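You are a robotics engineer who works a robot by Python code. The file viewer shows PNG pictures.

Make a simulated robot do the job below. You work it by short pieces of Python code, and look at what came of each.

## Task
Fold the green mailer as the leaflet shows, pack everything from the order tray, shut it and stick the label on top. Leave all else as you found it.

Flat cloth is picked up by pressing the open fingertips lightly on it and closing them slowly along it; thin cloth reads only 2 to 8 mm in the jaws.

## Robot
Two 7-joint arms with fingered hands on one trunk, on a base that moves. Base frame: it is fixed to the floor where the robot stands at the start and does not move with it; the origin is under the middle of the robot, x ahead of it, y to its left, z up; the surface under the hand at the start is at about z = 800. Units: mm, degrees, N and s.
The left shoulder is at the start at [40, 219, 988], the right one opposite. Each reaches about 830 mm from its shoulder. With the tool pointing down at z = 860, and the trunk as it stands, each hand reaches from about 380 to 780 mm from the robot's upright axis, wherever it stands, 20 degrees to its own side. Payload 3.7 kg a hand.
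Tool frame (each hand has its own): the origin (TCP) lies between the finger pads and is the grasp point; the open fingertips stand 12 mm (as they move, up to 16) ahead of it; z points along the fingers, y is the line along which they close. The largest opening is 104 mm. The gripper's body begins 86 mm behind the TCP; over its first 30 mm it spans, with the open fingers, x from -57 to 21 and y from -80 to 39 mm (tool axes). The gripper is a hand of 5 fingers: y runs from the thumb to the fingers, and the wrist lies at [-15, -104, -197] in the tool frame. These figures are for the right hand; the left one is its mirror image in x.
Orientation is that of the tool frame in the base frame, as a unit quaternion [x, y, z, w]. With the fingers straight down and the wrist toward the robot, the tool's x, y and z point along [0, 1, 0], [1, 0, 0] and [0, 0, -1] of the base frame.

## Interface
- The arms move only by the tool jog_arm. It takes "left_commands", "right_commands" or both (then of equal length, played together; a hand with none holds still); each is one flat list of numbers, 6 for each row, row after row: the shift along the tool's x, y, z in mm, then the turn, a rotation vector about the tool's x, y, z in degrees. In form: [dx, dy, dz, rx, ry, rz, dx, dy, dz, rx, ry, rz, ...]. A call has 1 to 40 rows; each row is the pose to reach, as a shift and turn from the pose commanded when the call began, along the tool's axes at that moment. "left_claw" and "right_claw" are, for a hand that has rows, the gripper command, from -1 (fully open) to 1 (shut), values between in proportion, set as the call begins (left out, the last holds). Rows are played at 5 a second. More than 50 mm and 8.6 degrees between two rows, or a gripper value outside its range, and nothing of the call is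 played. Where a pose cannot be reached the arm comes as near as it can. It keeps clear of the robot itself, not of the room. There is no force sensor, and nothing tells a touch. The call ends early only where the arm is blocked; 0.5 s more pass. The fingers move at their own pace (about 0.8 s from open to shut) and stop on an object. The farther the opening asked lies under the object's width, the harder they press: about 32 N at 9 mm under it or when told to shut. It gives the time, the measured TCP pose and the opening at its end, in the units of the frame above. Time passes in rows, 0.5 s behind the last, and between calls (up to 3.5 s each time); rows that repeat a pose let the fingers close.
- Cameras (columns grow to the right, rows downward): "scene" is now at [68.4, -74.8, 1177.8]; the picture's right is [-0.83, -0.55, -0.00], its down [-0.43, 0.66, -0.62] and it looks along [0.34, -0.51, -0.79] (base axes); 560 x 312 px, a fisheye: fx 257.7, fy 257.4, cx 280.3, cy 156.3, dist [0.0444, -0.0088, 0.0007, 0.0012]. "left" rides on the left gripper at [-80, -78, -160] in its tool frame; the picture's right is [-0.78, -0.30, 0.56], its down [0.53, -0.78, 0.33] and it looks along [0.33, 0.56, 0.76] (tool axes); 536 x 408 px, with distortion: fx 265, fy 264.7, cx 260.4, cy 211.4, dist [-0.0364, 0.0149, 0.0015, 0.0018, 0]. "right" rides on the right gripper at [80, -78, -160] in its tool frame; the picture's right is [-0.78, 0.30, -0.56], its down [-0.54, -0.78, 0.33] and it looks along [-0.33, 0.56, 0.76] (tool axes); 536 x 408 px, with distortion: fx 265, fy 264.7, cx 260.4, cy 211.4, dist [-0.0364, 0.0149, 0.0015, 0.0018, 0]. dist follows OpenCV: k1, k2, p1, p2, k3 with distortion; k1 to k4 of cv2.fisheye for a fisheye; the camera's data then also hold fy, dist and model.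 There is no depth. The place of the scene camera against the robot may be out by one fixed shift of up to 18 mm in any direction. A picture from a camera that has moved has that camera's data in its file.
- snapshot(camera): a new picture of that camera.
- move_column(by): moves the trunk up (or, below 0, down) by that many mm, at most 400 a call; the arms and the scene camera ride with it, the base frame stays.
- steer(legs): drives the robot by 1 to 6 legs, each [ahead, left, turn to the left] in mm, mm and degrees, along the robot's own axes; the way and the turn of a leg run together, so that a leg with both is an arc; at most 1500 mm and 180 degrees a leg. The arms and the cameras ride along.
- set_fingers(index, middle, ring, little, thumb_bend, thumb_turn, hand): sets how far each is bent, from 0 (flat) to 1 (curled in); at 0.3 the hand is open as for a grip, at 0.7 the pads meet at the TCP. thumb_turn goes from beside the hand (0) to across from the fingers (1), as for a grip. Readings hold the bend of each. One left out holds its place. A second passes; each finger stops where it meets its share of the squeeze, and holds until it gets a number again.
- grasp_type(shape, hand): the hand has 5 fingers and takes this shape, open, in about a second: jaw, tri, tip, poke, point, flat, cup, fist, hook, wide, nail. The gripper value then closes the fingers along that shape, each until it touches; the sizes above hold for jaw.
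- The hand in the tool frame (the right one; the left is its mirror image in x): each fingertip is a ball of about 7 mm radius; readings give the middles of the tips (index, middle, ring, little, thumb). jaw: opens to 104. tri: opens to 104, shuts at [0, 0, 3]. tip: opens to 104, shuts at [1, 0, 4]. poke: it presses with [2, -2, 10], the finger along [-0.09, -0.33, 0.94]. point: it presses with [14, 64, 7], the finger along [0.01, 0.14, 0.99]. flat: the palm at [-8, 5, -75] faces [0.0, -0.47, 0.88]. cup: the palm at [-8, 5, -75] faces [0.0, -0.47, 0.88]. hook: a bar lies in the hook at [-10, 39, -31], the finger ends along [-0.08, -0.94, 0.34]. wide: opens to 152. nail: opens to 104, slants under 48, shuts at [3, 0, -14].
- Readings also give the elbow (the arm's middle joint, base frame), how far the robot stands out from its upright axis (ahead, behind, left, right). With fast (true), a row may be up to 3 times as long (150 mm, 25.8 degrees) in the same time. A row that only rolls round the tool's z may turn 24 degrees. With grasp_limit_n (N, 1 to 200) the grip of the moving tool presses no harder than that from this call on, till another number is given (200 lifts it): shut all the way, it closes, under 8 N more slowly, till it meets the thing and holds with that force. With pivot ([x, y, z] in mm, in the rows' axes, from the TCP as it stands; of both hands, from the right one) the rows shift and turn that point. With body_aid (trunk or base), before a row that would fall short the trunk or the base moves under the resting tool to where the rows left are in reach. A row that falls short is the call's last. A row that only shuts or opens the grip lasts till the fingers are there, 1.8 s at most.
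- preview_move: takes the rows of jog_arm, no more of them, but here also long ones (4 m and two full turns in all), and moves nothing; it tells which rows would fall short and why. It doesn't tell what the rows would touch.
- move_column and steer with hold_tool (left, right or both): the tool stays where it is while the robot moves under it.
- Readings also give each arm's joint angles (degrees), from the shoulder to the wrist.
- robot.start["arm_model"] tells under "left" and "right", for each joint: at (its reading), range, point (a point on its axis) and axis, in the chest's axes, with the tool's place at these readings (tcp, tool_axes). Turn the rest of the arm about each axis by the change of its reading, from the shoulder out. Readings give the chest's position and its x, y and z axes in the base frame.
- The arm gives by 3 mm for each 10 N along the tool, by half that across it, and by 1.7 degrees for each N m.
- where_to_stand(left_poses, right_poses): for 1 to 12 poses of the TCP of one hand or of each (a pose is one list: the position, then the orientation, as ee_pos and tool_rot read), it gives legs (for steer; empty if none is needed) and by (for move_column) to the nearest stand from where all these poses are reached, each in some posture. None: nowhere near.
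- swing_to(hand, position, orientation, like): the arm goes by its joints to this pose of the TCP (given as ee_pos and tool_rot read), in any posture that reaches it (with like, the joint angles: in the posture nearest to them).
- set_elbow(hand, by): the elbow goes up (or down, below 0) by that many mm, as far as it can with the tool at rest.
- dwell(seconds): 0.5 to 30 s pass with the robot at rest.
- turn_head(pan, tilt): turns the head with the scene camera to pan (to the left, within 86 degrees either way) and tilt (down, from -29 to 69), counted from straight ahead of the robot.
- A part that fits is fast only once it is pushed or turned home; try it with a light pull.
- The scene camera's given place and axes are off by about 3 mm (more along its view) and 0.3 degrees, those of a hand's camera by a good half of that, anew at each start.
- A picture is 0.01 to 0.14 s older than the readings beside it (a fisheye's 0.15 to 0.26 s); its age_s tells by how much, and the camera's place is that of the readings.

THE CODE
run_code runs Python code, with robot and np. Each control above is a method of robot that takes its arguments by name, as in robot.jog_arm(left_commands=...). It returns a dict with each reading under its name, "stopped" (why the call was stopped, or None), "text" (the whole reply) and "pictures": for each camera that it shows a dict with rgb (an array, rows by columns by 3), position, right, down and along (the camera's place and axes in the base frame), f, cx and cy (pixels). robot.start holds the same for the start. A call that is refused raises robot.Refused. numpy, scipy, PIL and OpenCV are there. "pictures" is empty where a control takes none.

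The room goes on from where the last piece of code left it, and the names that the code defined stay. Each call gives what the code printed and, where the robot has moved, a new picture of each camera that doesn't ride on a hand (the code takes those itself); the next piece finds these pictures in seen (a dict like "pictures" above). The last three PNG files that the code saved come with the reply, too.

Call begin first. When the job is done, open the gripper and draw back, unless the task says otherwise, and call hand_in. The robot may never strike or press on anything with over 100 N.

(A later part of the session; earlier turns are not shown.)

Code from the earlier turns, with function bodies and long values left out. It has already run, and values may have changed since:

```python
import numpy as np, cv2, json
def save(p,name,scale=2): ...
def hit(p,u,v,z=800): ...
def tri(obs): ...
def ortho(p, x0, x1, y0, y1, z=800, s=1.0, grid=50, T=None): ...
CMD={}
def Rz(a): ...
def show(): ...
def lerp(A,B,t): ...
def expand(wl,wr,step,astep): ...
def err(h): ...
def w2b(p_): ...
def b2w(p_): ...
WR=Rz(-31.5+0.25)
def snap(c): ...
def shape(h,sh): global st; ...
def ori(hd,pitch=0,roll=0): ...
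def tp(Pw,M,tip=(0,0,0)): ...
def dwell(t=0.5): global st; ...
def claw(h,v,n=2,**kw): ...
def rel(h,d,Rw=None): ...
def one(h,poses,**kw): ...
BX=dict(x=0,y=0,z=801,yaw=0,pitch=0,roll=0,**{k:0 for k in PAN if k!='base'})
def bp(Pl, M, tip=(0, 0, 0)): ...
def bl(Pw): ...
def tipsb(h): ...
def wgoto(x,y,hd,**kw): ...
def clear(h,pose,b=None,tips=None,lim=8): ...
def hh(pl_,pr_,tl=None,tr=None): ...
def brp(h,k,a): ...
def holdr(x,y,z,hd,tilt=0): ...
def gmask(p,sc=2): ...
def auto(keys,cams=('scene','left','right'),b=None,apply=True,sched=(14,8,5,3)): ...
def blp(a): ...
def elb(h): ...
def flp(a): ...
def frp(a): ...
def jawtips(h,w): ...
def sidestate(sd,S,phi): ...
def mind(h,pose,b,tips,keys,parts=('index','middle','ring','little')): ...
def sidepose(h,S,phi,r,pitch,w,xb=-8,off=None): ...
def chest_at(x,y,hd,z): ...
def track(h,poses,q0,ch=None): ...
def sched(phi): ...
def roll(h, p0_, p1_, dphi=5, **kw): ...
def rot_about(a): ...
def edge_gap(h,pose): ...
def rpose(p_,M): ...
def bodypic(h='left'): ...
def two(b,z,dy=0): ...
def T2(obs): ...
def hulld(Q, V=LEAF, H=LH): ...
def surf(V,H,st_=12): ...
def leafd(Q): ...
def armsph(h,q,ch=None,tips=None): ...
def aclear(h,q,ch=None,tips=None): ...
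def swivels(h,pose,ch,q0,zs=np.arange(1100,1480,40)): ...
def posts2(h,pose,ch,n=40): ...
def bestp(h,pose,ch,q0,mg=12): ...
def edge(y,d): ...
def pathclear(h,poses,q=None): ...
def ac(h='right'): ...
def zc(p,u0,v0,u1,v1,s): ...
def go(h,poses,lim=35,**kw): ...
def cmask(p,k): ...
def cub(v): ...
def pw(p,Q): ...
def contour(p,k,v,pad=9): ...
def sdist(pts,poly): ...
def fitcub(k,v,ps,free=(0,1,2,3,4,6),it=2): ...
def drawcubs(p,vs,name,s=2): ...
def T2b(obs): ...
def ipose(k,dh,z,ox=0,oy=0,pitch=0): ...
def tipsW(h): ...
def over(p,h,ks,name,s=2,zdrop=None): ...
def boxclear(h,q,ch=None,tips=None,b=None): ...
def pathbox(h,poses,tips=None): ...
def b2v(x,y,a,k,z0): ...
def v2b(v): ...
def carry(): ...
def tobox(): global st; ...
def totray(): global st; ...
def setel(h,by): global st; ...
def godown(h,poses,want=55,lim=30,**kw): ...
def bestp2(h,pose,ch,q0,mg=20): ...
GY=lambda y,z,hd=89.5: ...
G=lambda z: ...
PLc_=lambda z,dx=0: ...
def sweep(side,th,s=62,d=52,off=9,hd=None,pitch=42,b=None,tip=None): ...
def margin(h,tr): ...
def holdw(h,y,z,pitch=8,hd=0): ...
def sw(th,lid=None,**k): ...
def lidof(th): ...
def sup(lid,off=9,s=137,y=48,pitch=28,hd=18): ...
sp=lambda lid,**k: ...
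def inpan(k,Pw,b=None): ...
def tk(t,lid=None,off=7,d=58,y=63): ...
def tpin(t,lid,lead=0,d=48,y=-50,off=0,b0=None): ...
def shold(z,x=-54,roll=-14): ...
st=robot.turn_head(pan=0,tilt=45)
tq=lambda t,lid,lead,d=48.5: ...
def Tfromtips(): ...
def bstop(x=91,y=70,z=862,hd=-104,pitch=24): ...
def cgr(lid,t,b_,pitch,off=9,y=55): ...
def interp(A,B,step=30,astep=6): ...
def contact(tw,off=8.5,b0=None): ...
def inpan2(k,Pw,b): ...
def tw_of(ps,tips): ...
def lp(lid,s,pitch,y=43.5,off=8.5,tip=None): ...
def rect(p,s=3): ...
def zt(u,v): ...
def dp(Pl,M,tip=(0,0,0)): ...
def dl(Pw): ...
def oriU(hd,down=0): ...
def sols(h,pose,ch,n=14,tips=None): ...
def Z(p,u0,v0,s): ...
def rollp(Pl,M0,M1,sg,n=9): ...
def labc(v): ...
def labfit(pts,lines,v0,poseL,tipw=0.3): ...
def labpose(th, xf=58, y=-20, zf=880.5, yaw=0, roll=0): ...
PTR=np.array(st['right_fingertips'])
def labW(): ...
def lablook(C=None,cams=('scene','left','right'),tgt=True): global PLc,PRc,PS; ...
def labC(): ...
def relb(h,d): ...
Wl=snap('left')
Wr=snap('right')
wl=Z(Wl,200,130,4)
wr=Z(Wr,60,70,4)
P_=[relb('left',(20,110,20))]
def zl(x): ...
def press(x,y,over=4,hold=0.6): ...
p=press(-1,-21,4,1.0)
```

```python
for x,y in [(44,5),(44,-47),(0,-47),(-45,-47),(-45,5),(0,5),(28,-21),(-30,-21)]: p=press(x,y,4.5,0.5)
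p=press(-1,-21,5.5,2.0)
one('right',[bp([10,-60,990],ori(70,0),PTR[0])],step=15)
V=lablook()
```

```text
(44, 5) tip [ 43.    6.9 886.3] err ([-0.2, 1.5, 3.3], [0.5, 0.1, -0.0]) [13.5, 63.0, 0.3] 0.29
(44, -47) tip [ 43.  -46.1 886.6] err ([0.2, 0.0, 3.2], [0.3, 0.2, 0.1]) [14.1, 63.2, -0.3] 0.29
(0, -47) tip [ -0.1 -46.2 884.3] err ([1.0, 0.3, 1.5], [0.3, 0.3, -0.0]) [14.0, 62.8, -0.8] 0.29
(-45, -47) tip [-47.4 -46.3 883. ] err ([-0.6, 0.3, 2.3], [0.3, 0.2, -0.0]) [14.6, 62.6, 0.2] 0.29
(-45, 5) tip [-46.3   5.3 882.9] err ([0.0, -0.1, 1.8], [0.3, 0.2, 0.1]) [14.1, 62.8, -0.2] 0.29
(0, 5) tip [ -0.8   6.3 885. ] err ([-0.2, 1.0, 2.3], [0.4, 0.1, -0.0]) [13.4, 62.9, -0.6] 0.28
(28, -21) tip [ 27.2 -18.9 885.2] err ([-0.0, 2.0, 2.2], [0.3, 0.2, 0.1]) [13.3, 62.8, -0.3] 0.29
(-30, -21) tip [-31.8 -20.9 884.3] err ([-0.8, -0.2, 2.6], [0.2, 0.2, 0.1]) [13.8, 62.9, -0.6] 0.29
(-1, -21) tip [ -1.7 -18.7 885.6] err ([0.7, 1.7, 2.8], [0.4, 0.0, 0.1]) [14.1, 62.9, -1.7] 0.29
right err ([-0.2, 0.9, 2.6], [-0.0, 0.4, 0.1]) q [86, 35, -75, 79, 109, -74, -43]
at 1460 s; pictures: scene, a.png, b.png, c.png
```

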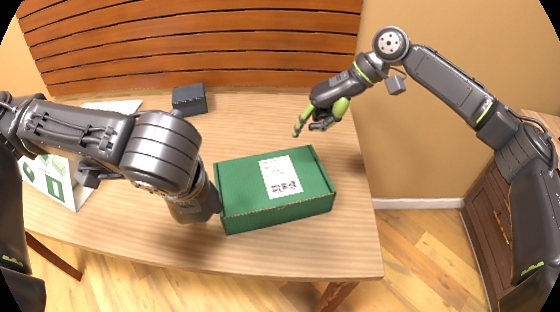

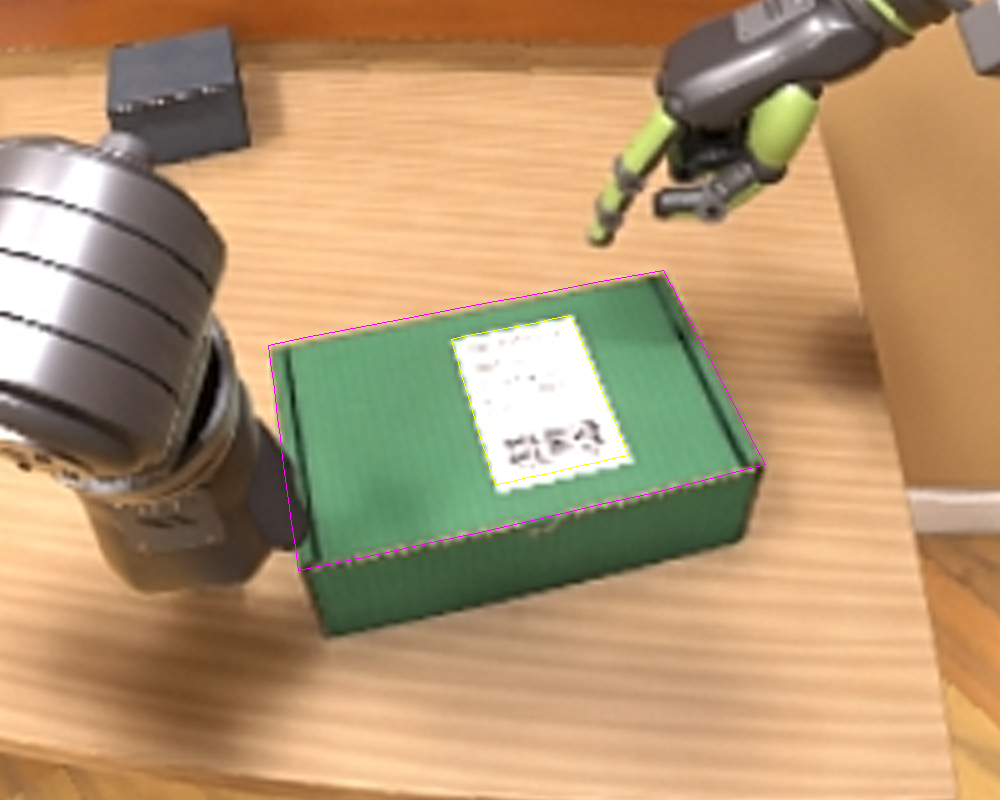

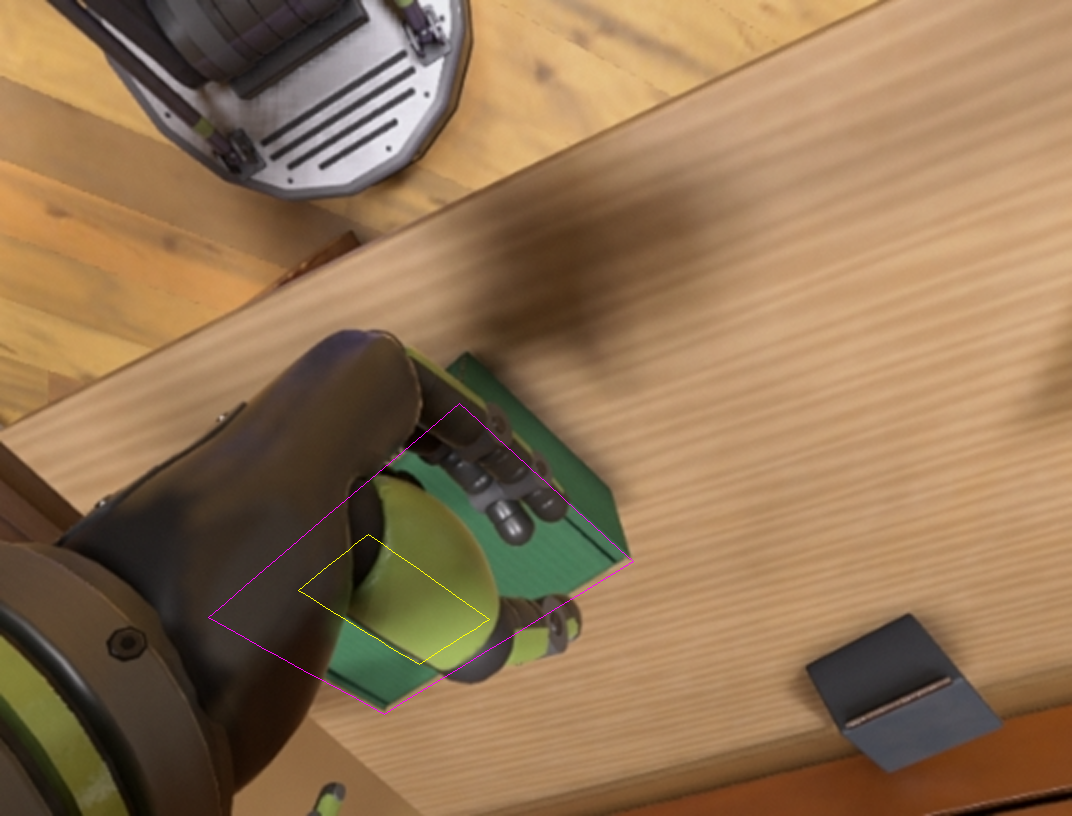

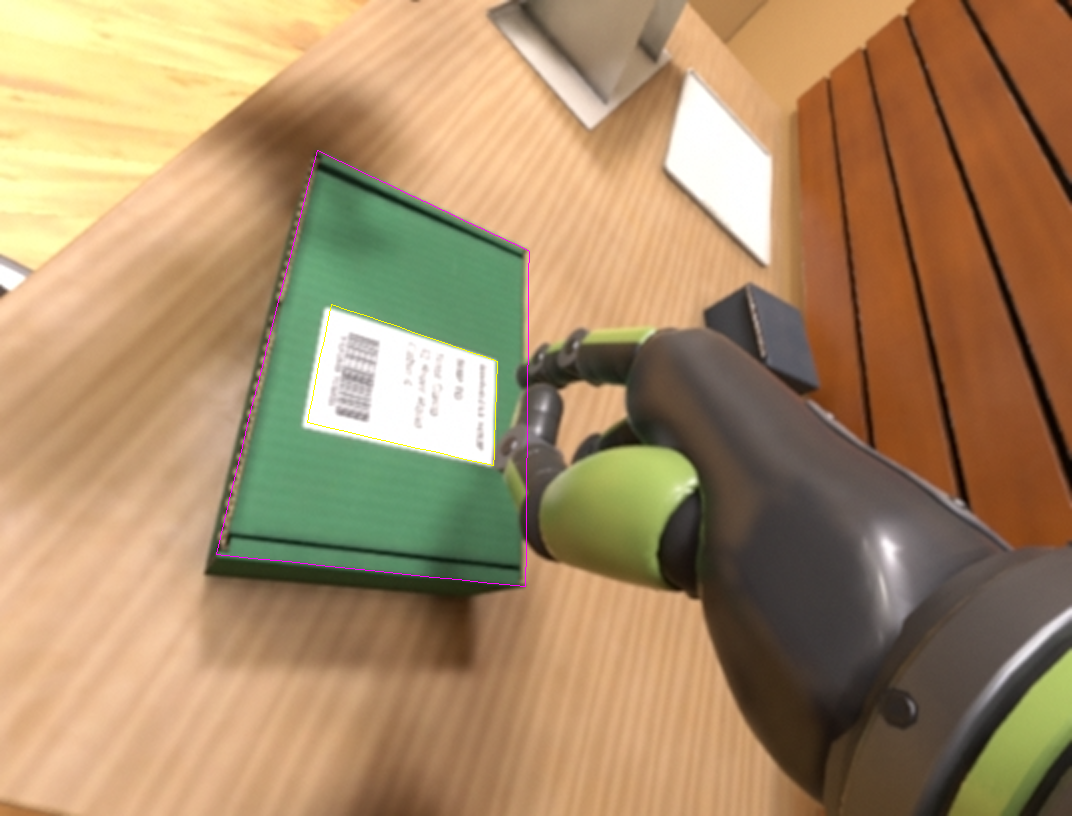

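```python
go('right',[rel('right',[-40,-80,90])])
Lq=[rel('left',[90,40,70])]
print(pathclear('left',expand(Lq,None,30,6)['left'])[-1]); go('left',Lq)
wgoto(-640,0,10); ac('left'); ac('right')
P0,M0=CMD['left']; tgtp=rpose([520,230,1060],ori(0,40))
Ps=[]
for i in range(1,10):
    t=i/9; Mb=lerp((P0,M0),(P0,tgtp[1]@Rz(180)),t)[1]; Ps.append((P0+(tgtp[0]-P0)*t,Mb@Rz(-180*t)))
A=pathclear('left',expand(Ps,None,30,8)['left'])
for a in A[::3]+A[-1:]: print(a)
print(min(hh(ps,CMD['right']) for ps in Ps), b2w(tgtp[0]))
```

```text
right err ([0.1, 0.2, 0.9], [-0.1, 0.2, 0.1]) q [92, 47, -68, 89, 115, -85, -39]
right (('leaf', 'indexT', 651), ('wall', 'fore', 450)) elbow [ -67. -534. 1164.]
(285, 'upper', 507, 0.0, [108, 41, -90, 118, 82, -96, -92])
left err ([1.0, 0.6, -1.4], [-0.1, 0.2, -0.3]) q [107, 42, -89, 118, 82, -97, -93]
left (('leaf', 'upper', 283), ('wall', 'thumbT', 507)) elbow [-206.  307. 1224.]
base [-274.2, -5.2, -21.0] None
W [-637.   -1.    0.] 10.2
left (('leaf', 'indexT', 298), ('wall', 'thumbT', 719)) elbow [-439.  460. 1221.]
right (('leaf', 'indexT', 536), ('wall', 'fore', 663)) elbow [-300. -388. 1163.]
(295, 'thumbT', 717, 0.0, [106, 43, -88, 118, 83, -93, -90])
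(283, 'thumbT', 716, 0.0, [102, 51, -83, 119, 84, -83, -82])
(272, 'thumbT', 715, 0.0, [98, 58, -80, 121, 84, -71, -73])
(263, 'thumbT', 714, 0.0, [94, 65, -77, 122, 82, -59, -61])
(256, 'thumbT', 709, 0.0, [89, 70, -76, 125, 76, -47, -44])
(252, 'thumbT', 704, 0.0, [83, 73, -74, 127, 62, -39, -19])
(250, 'thumbT', 699, 0.0, [75, 74, -69, 130, 42, -38, 13])
(246, 'middleT', 694, 0.0, [67, 72, -64, 133, 25, -46, 41])
(239, 'middleT', 690, 0.0, [63, 68, -60, 134, 16, -60, 61])
(234, 'middleT', 688, 0.0, [61, 64, -58, 134, 14, -71, 71])
(215, 'palm', 'indexT') [-166.32618406  317.5821934  1060.        ]
at 1466 s; pictures: scene
```

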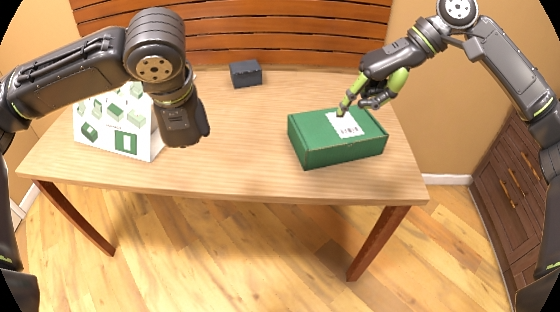

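```python
for i in (0,3,6): go('left',Ps[i:i+3],astep=8)
claw('left',0.8,n=3)
wgoto(-720,380,0); ac('left'); ac('right')
ps=tp([-125,640,960],ori(-3,32))
A=pathclear('left',expand([ps],None,30,6)['left']); print(min(A),A[-1])
go('left',[ps],lim=50)
K1=snap('left'); save(K1,'a.png',2)
```

```text
left err ([-0.1, 0.4, 0.9], [0.0, -0.4, 0.0]) q [93, 63, -76, 122, 83, -64, -66]
left (('leaf', 'thumbT', 264), ('wall', 'middleT', 716)) elbow [-527.  520. 1159.]
left err ([-0.4, 0.4, 1.2], [-0.3, 0.2, -0.1]) q [74, 74, -68, 129, 48, -36, 2]
left (('leaf', 'thumbT', 251), ('wall', 'middle', 702)) elbow [-592.  539. 1134.]
left err ([-0.4, 0.1, -0.1], [0.0, 0.1, 0.1]) q [56, 63, -53, 134, 13, -71, 70]
left (('leaf', 'middleT', 235), ('wall', 'middle', 689)) elbow [-551.  520. 1079.]
base [-146.7, 369.0, -31.4] None
W [-722.  385.    0.] -0.1
left (('leaf', 'indexT', 204), ('wall', 'middle', 678)) elbow [-544.  876. 1075.]
right (('leaf', 'indexT', 337), ('wall', 'palm', 738)) elbow [-456.  -52. 1168.]
(90, 'indexT', 596, 0.0, [53, 58, -59, 112, 14, -51, 64]) (90, 'indexT', 596, 0.0, [53, 58, -59, 112, 14, -51, 64])
left err ([-1.2, 0.1, 0.9], [0.2, 0.1, -0.1]) q [52, 58, -57, 112, 15, -51, 63]
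left (('leaf', 'indexT', 91), ('wall', 'middle', 597)) elbow [-532.  868. 1051.]
at 1479 s; pictures: scene, a.png
```

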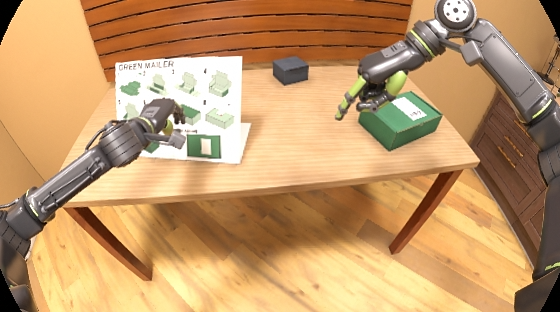

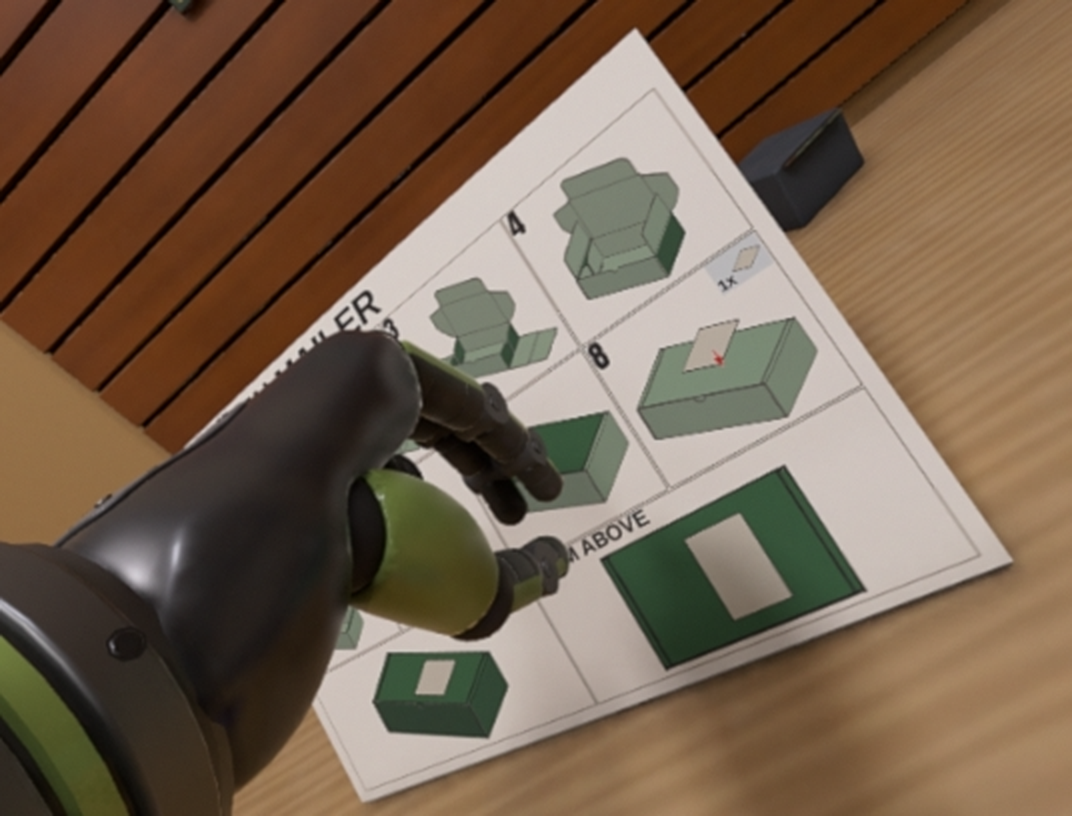

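```python
go('left',[rpose([500,230,1080],ori(-20,25))],lim=50)
shape('left','point')
print(aclear('left',st['left_joint angles'],chest_at(-720,-150,10,1150)), boxclear('right',st['right_joint angles'],chest_at(-420,-150,10,1150)), boxclear('left',st['left_joint angles'],chest_at(-420,-150,10,1150)))
wgoto(-700,-120,10); wgoto(-415,-140,10); ac('left'); ac('right')
PTL=np.array(st['left_fingertips']); print(PTL[0])
Ls=[bp([0,165,940],ori(-60,10),PTL[0]),bp([0,150,862],ori(-60,10),PTL[0])]
print(min(pathclear('left',expand(Ls,None,30,6)['left'])),min(pathbox('left',Ls)), clear('left',bp([0,137,862],ori(-60,10),PTL[0]),lim=14), hh(Ls[-1],bp([0,-21,884],ori(70,0),PTR[0])))
```

```text
left err ([-1.2, 0.8, 0.9], [0.0, -0.2, -0.3]) q [70, 72, -53, 126, 59, -55, 39]
left (('leaf', 'middle', 230), ('wall', 'middle', 692)) elbow [-571.  901. 1128.]
(('leaf', 'little', 409), ('wall', 'indexT', 771)) ((189, 'PR', 'indexT'), 359) ((219, 'PL', 'indexT'), 328)
base [-388.1, -74.0, -21.2] None
W [-699. -119.    0.] 10.1
base [-159.2, -244.1, -21.1] None
W [-415. -146.    0.] 10.1
left (('leaf', 'palm', 272), ('wall', 'indexT', 468)) elbow [-357.  391. 1121.]
right (('leaf', 'indexT', 643), ('wall', 'fore', 458)) elbow [ -78. -528. 1167.]
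[-14.   61.3   0.3]
(241, 'fore', 546, 0.0, [49, 72, -69, 120, 66, -34, 6]) (((14, 'SL', 'indexT'), 199), 0.0, [49, 72, -69, 120, 66, -34, 6]) SL/indexT:1 SL/index:4 BL/indexT:4 FL/indexT:4 PL/index:6 IL/indexT:8 FL/index:9 BL/index:10 IL/index:11 DL/indexT:12 PL/indexT:12 (158, 'indexT', 'indexT')
at 1489 s; pictures: scene
```

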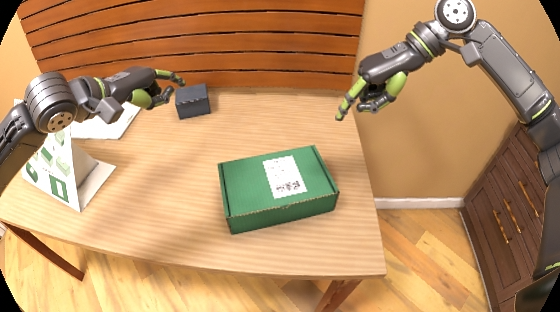

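```python
go('left',Ls,step=25); one('left',[bp([0,136,862],ori(-60,10),PTL[0])],step=4); print(bl(tipsW('left')[0]).round(1))
M=ori(70,0)
go('right',[bp([-1,-35,930],M,PTR[0])],step=25)
one('right',[bp([-1,-35,896],M,PTR[0])],step=10); dwell(0.5)
T0=snap('right')
def labmeas(p,name):
    im=ortho(p,-100,100,-140,140,879.5,4,0,(w2b([BX['x'],BX['y'],0]),WR@Rz(BX['yaw']))); save(im,name,1); return im
I0=labmeas(T0,'a.png')
one('right',[bp([-1,-35,887],M,PTR[0])],step=3); one('right',[bp([-1,-35,883.5],M,PTR[0])],step=2)
print(bl(tipsW('right')[0]).round(1))
one('right',[bp([-1,-23,883.5],M,PTR[0])],step=1.5); dwell(0.5)
print(bl(tipsW('right')[0]).round(1),bl(tipsW('left')[0]).round(1))
one('right',[bp([-1,-23,896],M,PTR[0])],step=4); one('right',[bp([-1,-35,896],M,PTR[0])],step=6); dwell(0.5)
T1=snap('right'); I1=labmeas(T1,'b.png')
```

```text
left err ([1.0, -0.6, -1.0], [-0.1, 0.0, -0.0]) q [47, 72, -67, 120, 66, -34, 5]
left (('leaf', 'fore', 240), ('wall', 'little', 545)) elbow [-379.  386. 1079.]
left err ([-0.9, -0.7, -0.7], [-0.1, -0.1, -0.0]) q [50, 70, -69, 120, 63, -35, 9]
[ -0.6 134.9 862. ]
right err ([1.2, -1.4, -1.9], [-0.1, 0.1, -0.0]) q [78, 35, -75, 83, 104, -68, -43]
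right (('leaf', 'indexT', 552), ('wall', 'fore', 420)) elbow [ -47. -474. 1098.]
right err ([0.1, -1.2, -1.8], [-0.1, 0.1, -0.0]) q [74, 35, -76, 82, 102, -66, -45]
right err ([-1.6, -1.2, -0.0], [-0.1, 0.2, -0.0]) q [73, 35, -76, 82, 102, -65, -46]
right err ([-0.8, -1.1, 0.4], [0.1, 0.3, -0.0]) q [73, 35, -76, 82, 102, -65, -46]
[ -2.4 -35.1 885.2]
right err ([-1.3, -2.3, 0.7], [0.2, 0.2, -0.1]) q [73, 34, -76, 82, 101, -64, -44]
[ -1.5 -24.6 885.9] [ -0.7 134.  862.6]
right err ([-1.3, -0.9, -1.0], [-0.1, 0.2, -0.0]) q [74, 34, -76, 83, 101, -65, -43]
right err ([0.8, -0.7, -0.9], [0.1, 0.2, -0.0]) q [74, 35, -75, 82, 101, -66, -45]
at 1504 s; pictures: scene, a.png, b.png
```

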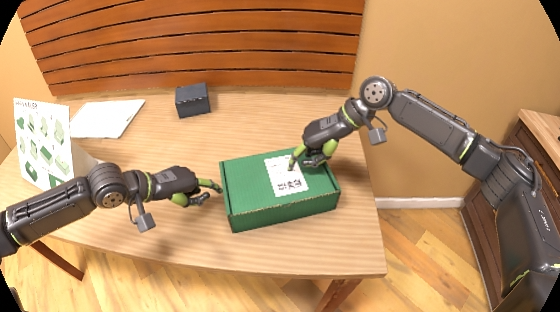

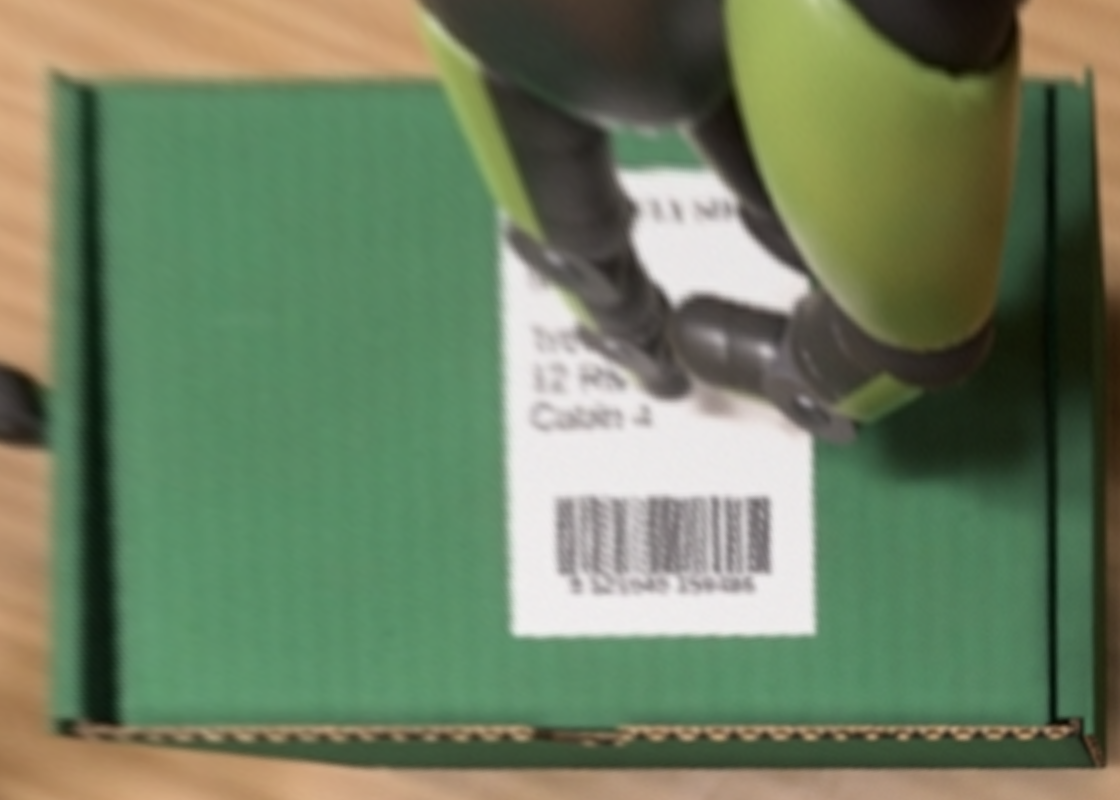

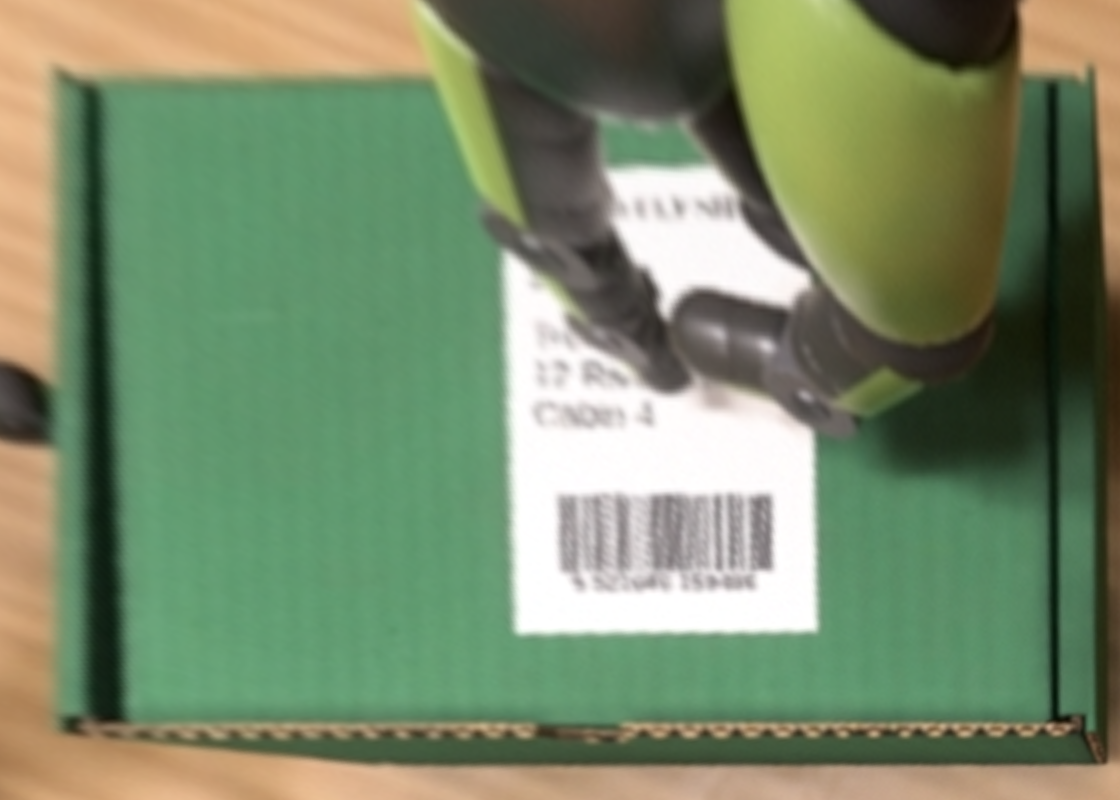

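```python
one('left',[bp([0,150,864],ori(-60,10),PTL[0])],step=5)
p=press(-2,-23,6,1.5)
one('right',[bp([0,-60,1000],ori(70,0),PTR[0])],step=20)
go('left',[bp([0,170,960],ori(-60,10),PTL[0]),rpose([480,200,1080],ori(-20,25))],step=25)
go('right',[rpose([480,-260,1080],ori(25,25))],step=25)
shape('left','jaw'); shape('right','jaw')
claw('left',-1,n=3,grasp_limit_n=200); claw('right',-1,n=3,grasp_limit_n=200)
wgoto(-560,-100,5); ac('left'); ac('right')
dwell(5)
F1=snap('scene'); save(F1,'a.png',3); Fr=snap('right'); save(Fr,'b.png',2); Fl=snap('left'); save(Fl,'c.png',2)
show()
```

```text
left err ([0.8, 0.4, -0.4], [-0.0, -0.2, 0.1]) q [50, 72, -69, 121, 67, -34, 6]
(-2, -23) tip [ -4.2 -24.  882.8] err ([-0.9, -1.4, 2.6], [0.7, -0.0, 0.1]) [14.3, 62.8, 0.8] 0.28
right err ([-0.1, -0.7, 0.3], [-0.1, 0.2, -0.0]) q [85, 36, -72, 80, 108, -77, -43]
left err ([0.1, 0.7, 0.5], [-0.4, -0.1, -0.2]) q [74, 68, -55, 131, 57, -62, 46]
left (('leaf', 'fore', 305), ('wall', 'indexT', 483)) elbow [-338.  388. 1117.]
right err ([-1.7, -1.9, -0.8], [-0.0, -0.1, 0.2]) q [80, 82, -63, 124, 76, -45, 24]
right (('leaf', 'indexT', 760), ('wall', 'indexT', 466)) elbow [-222. -647. 1143.]
base [-261.4, -125.4, -26.2] None
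W [-564.  -97.    0.] 5.1
left (('leaf', 'littleT', 326), ('wall', 'ringT', 592)) elbow [-431.  420. 1118.]
right (('leaf', 'indexT', 769), ('wall', 'ringT', 610)) elbow [-416. -614. 1138.]
left [260.1, -164.7, 1080.2] [0.906, 0.365, 0.081, 0.2] w 102.8 q [74.6, 67.9, -55.4, 130.6, 56.6, -62.7, 46.3] elb [120.5, 248.0, 1118.1]
right [55.5, -576.9, 1079.6] [0.697, 0.683, 0.153, 0.155] w 100.4 q [79.4, 81.9, -63.3, 123.7, 76.3, -45.3, 23.8] elb [-403.0, -644.3, 1138.1]
t 1529.6 base [-261.4, -125.4, -26.2] chest [-258.9, -127.6, 1141.1] stopped None
at 1530 s; pictures: scene, a.png, b.png, c.png
```

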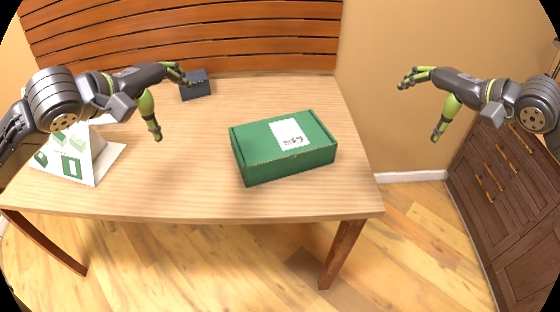

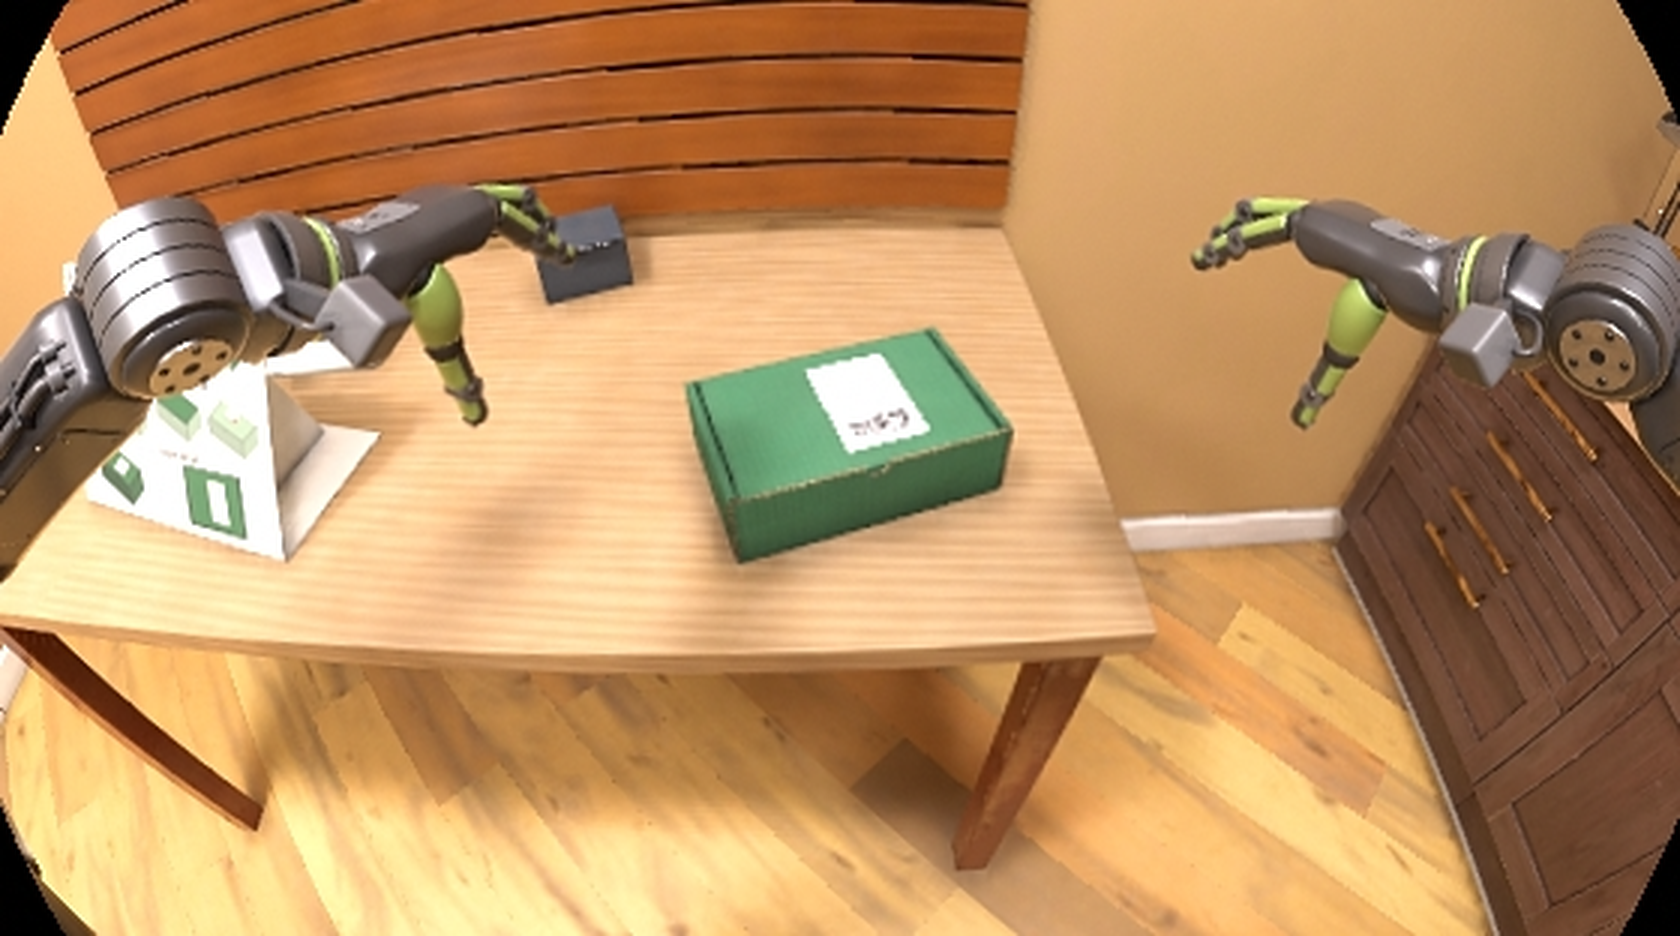

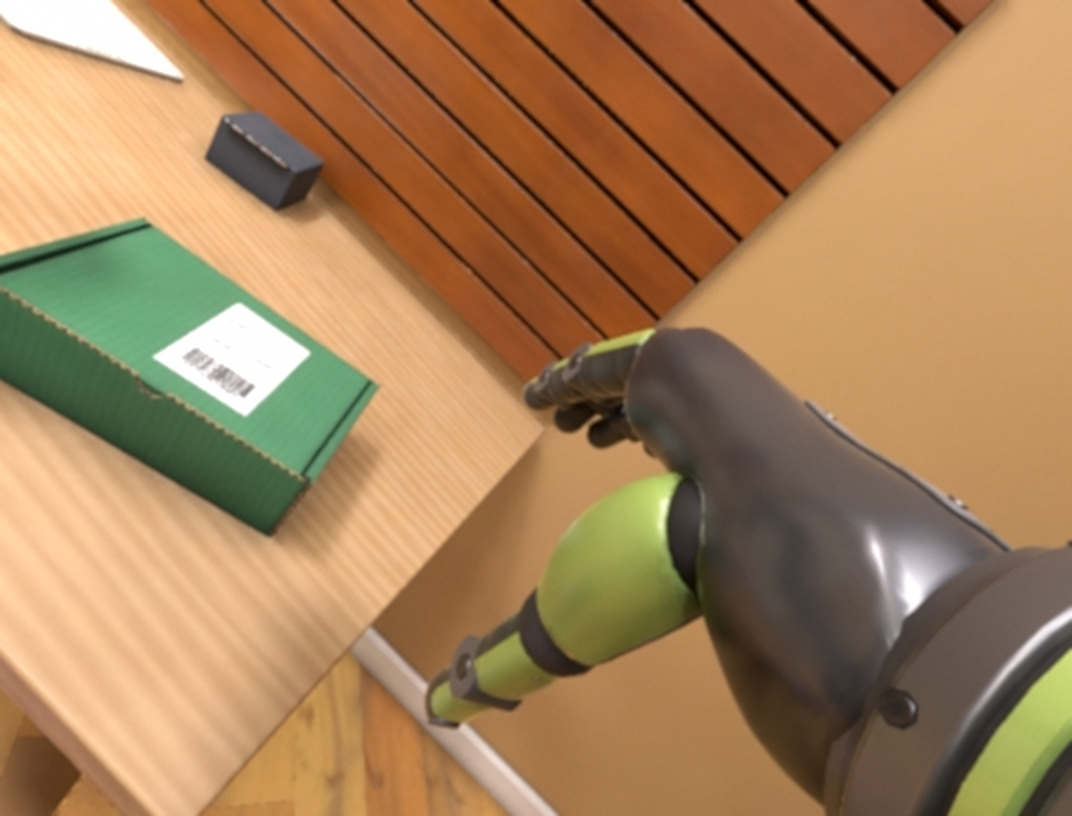

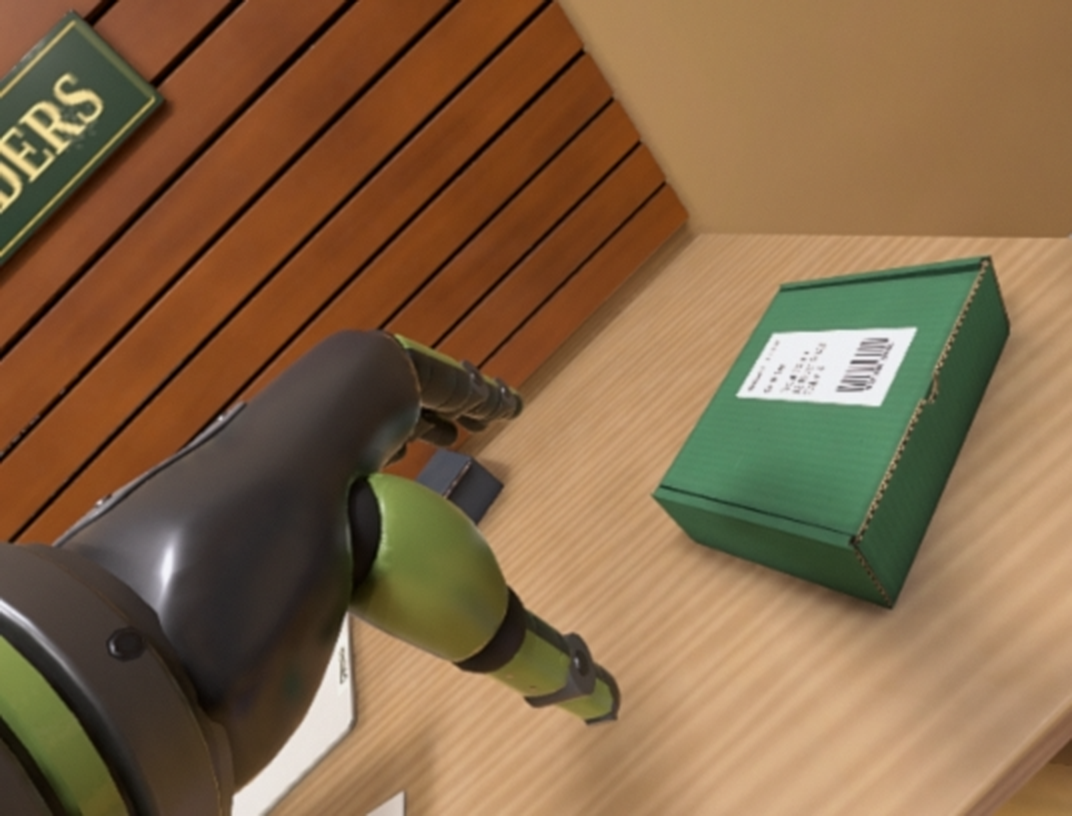

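Request:
hand_in()

```text
Handed in.
```

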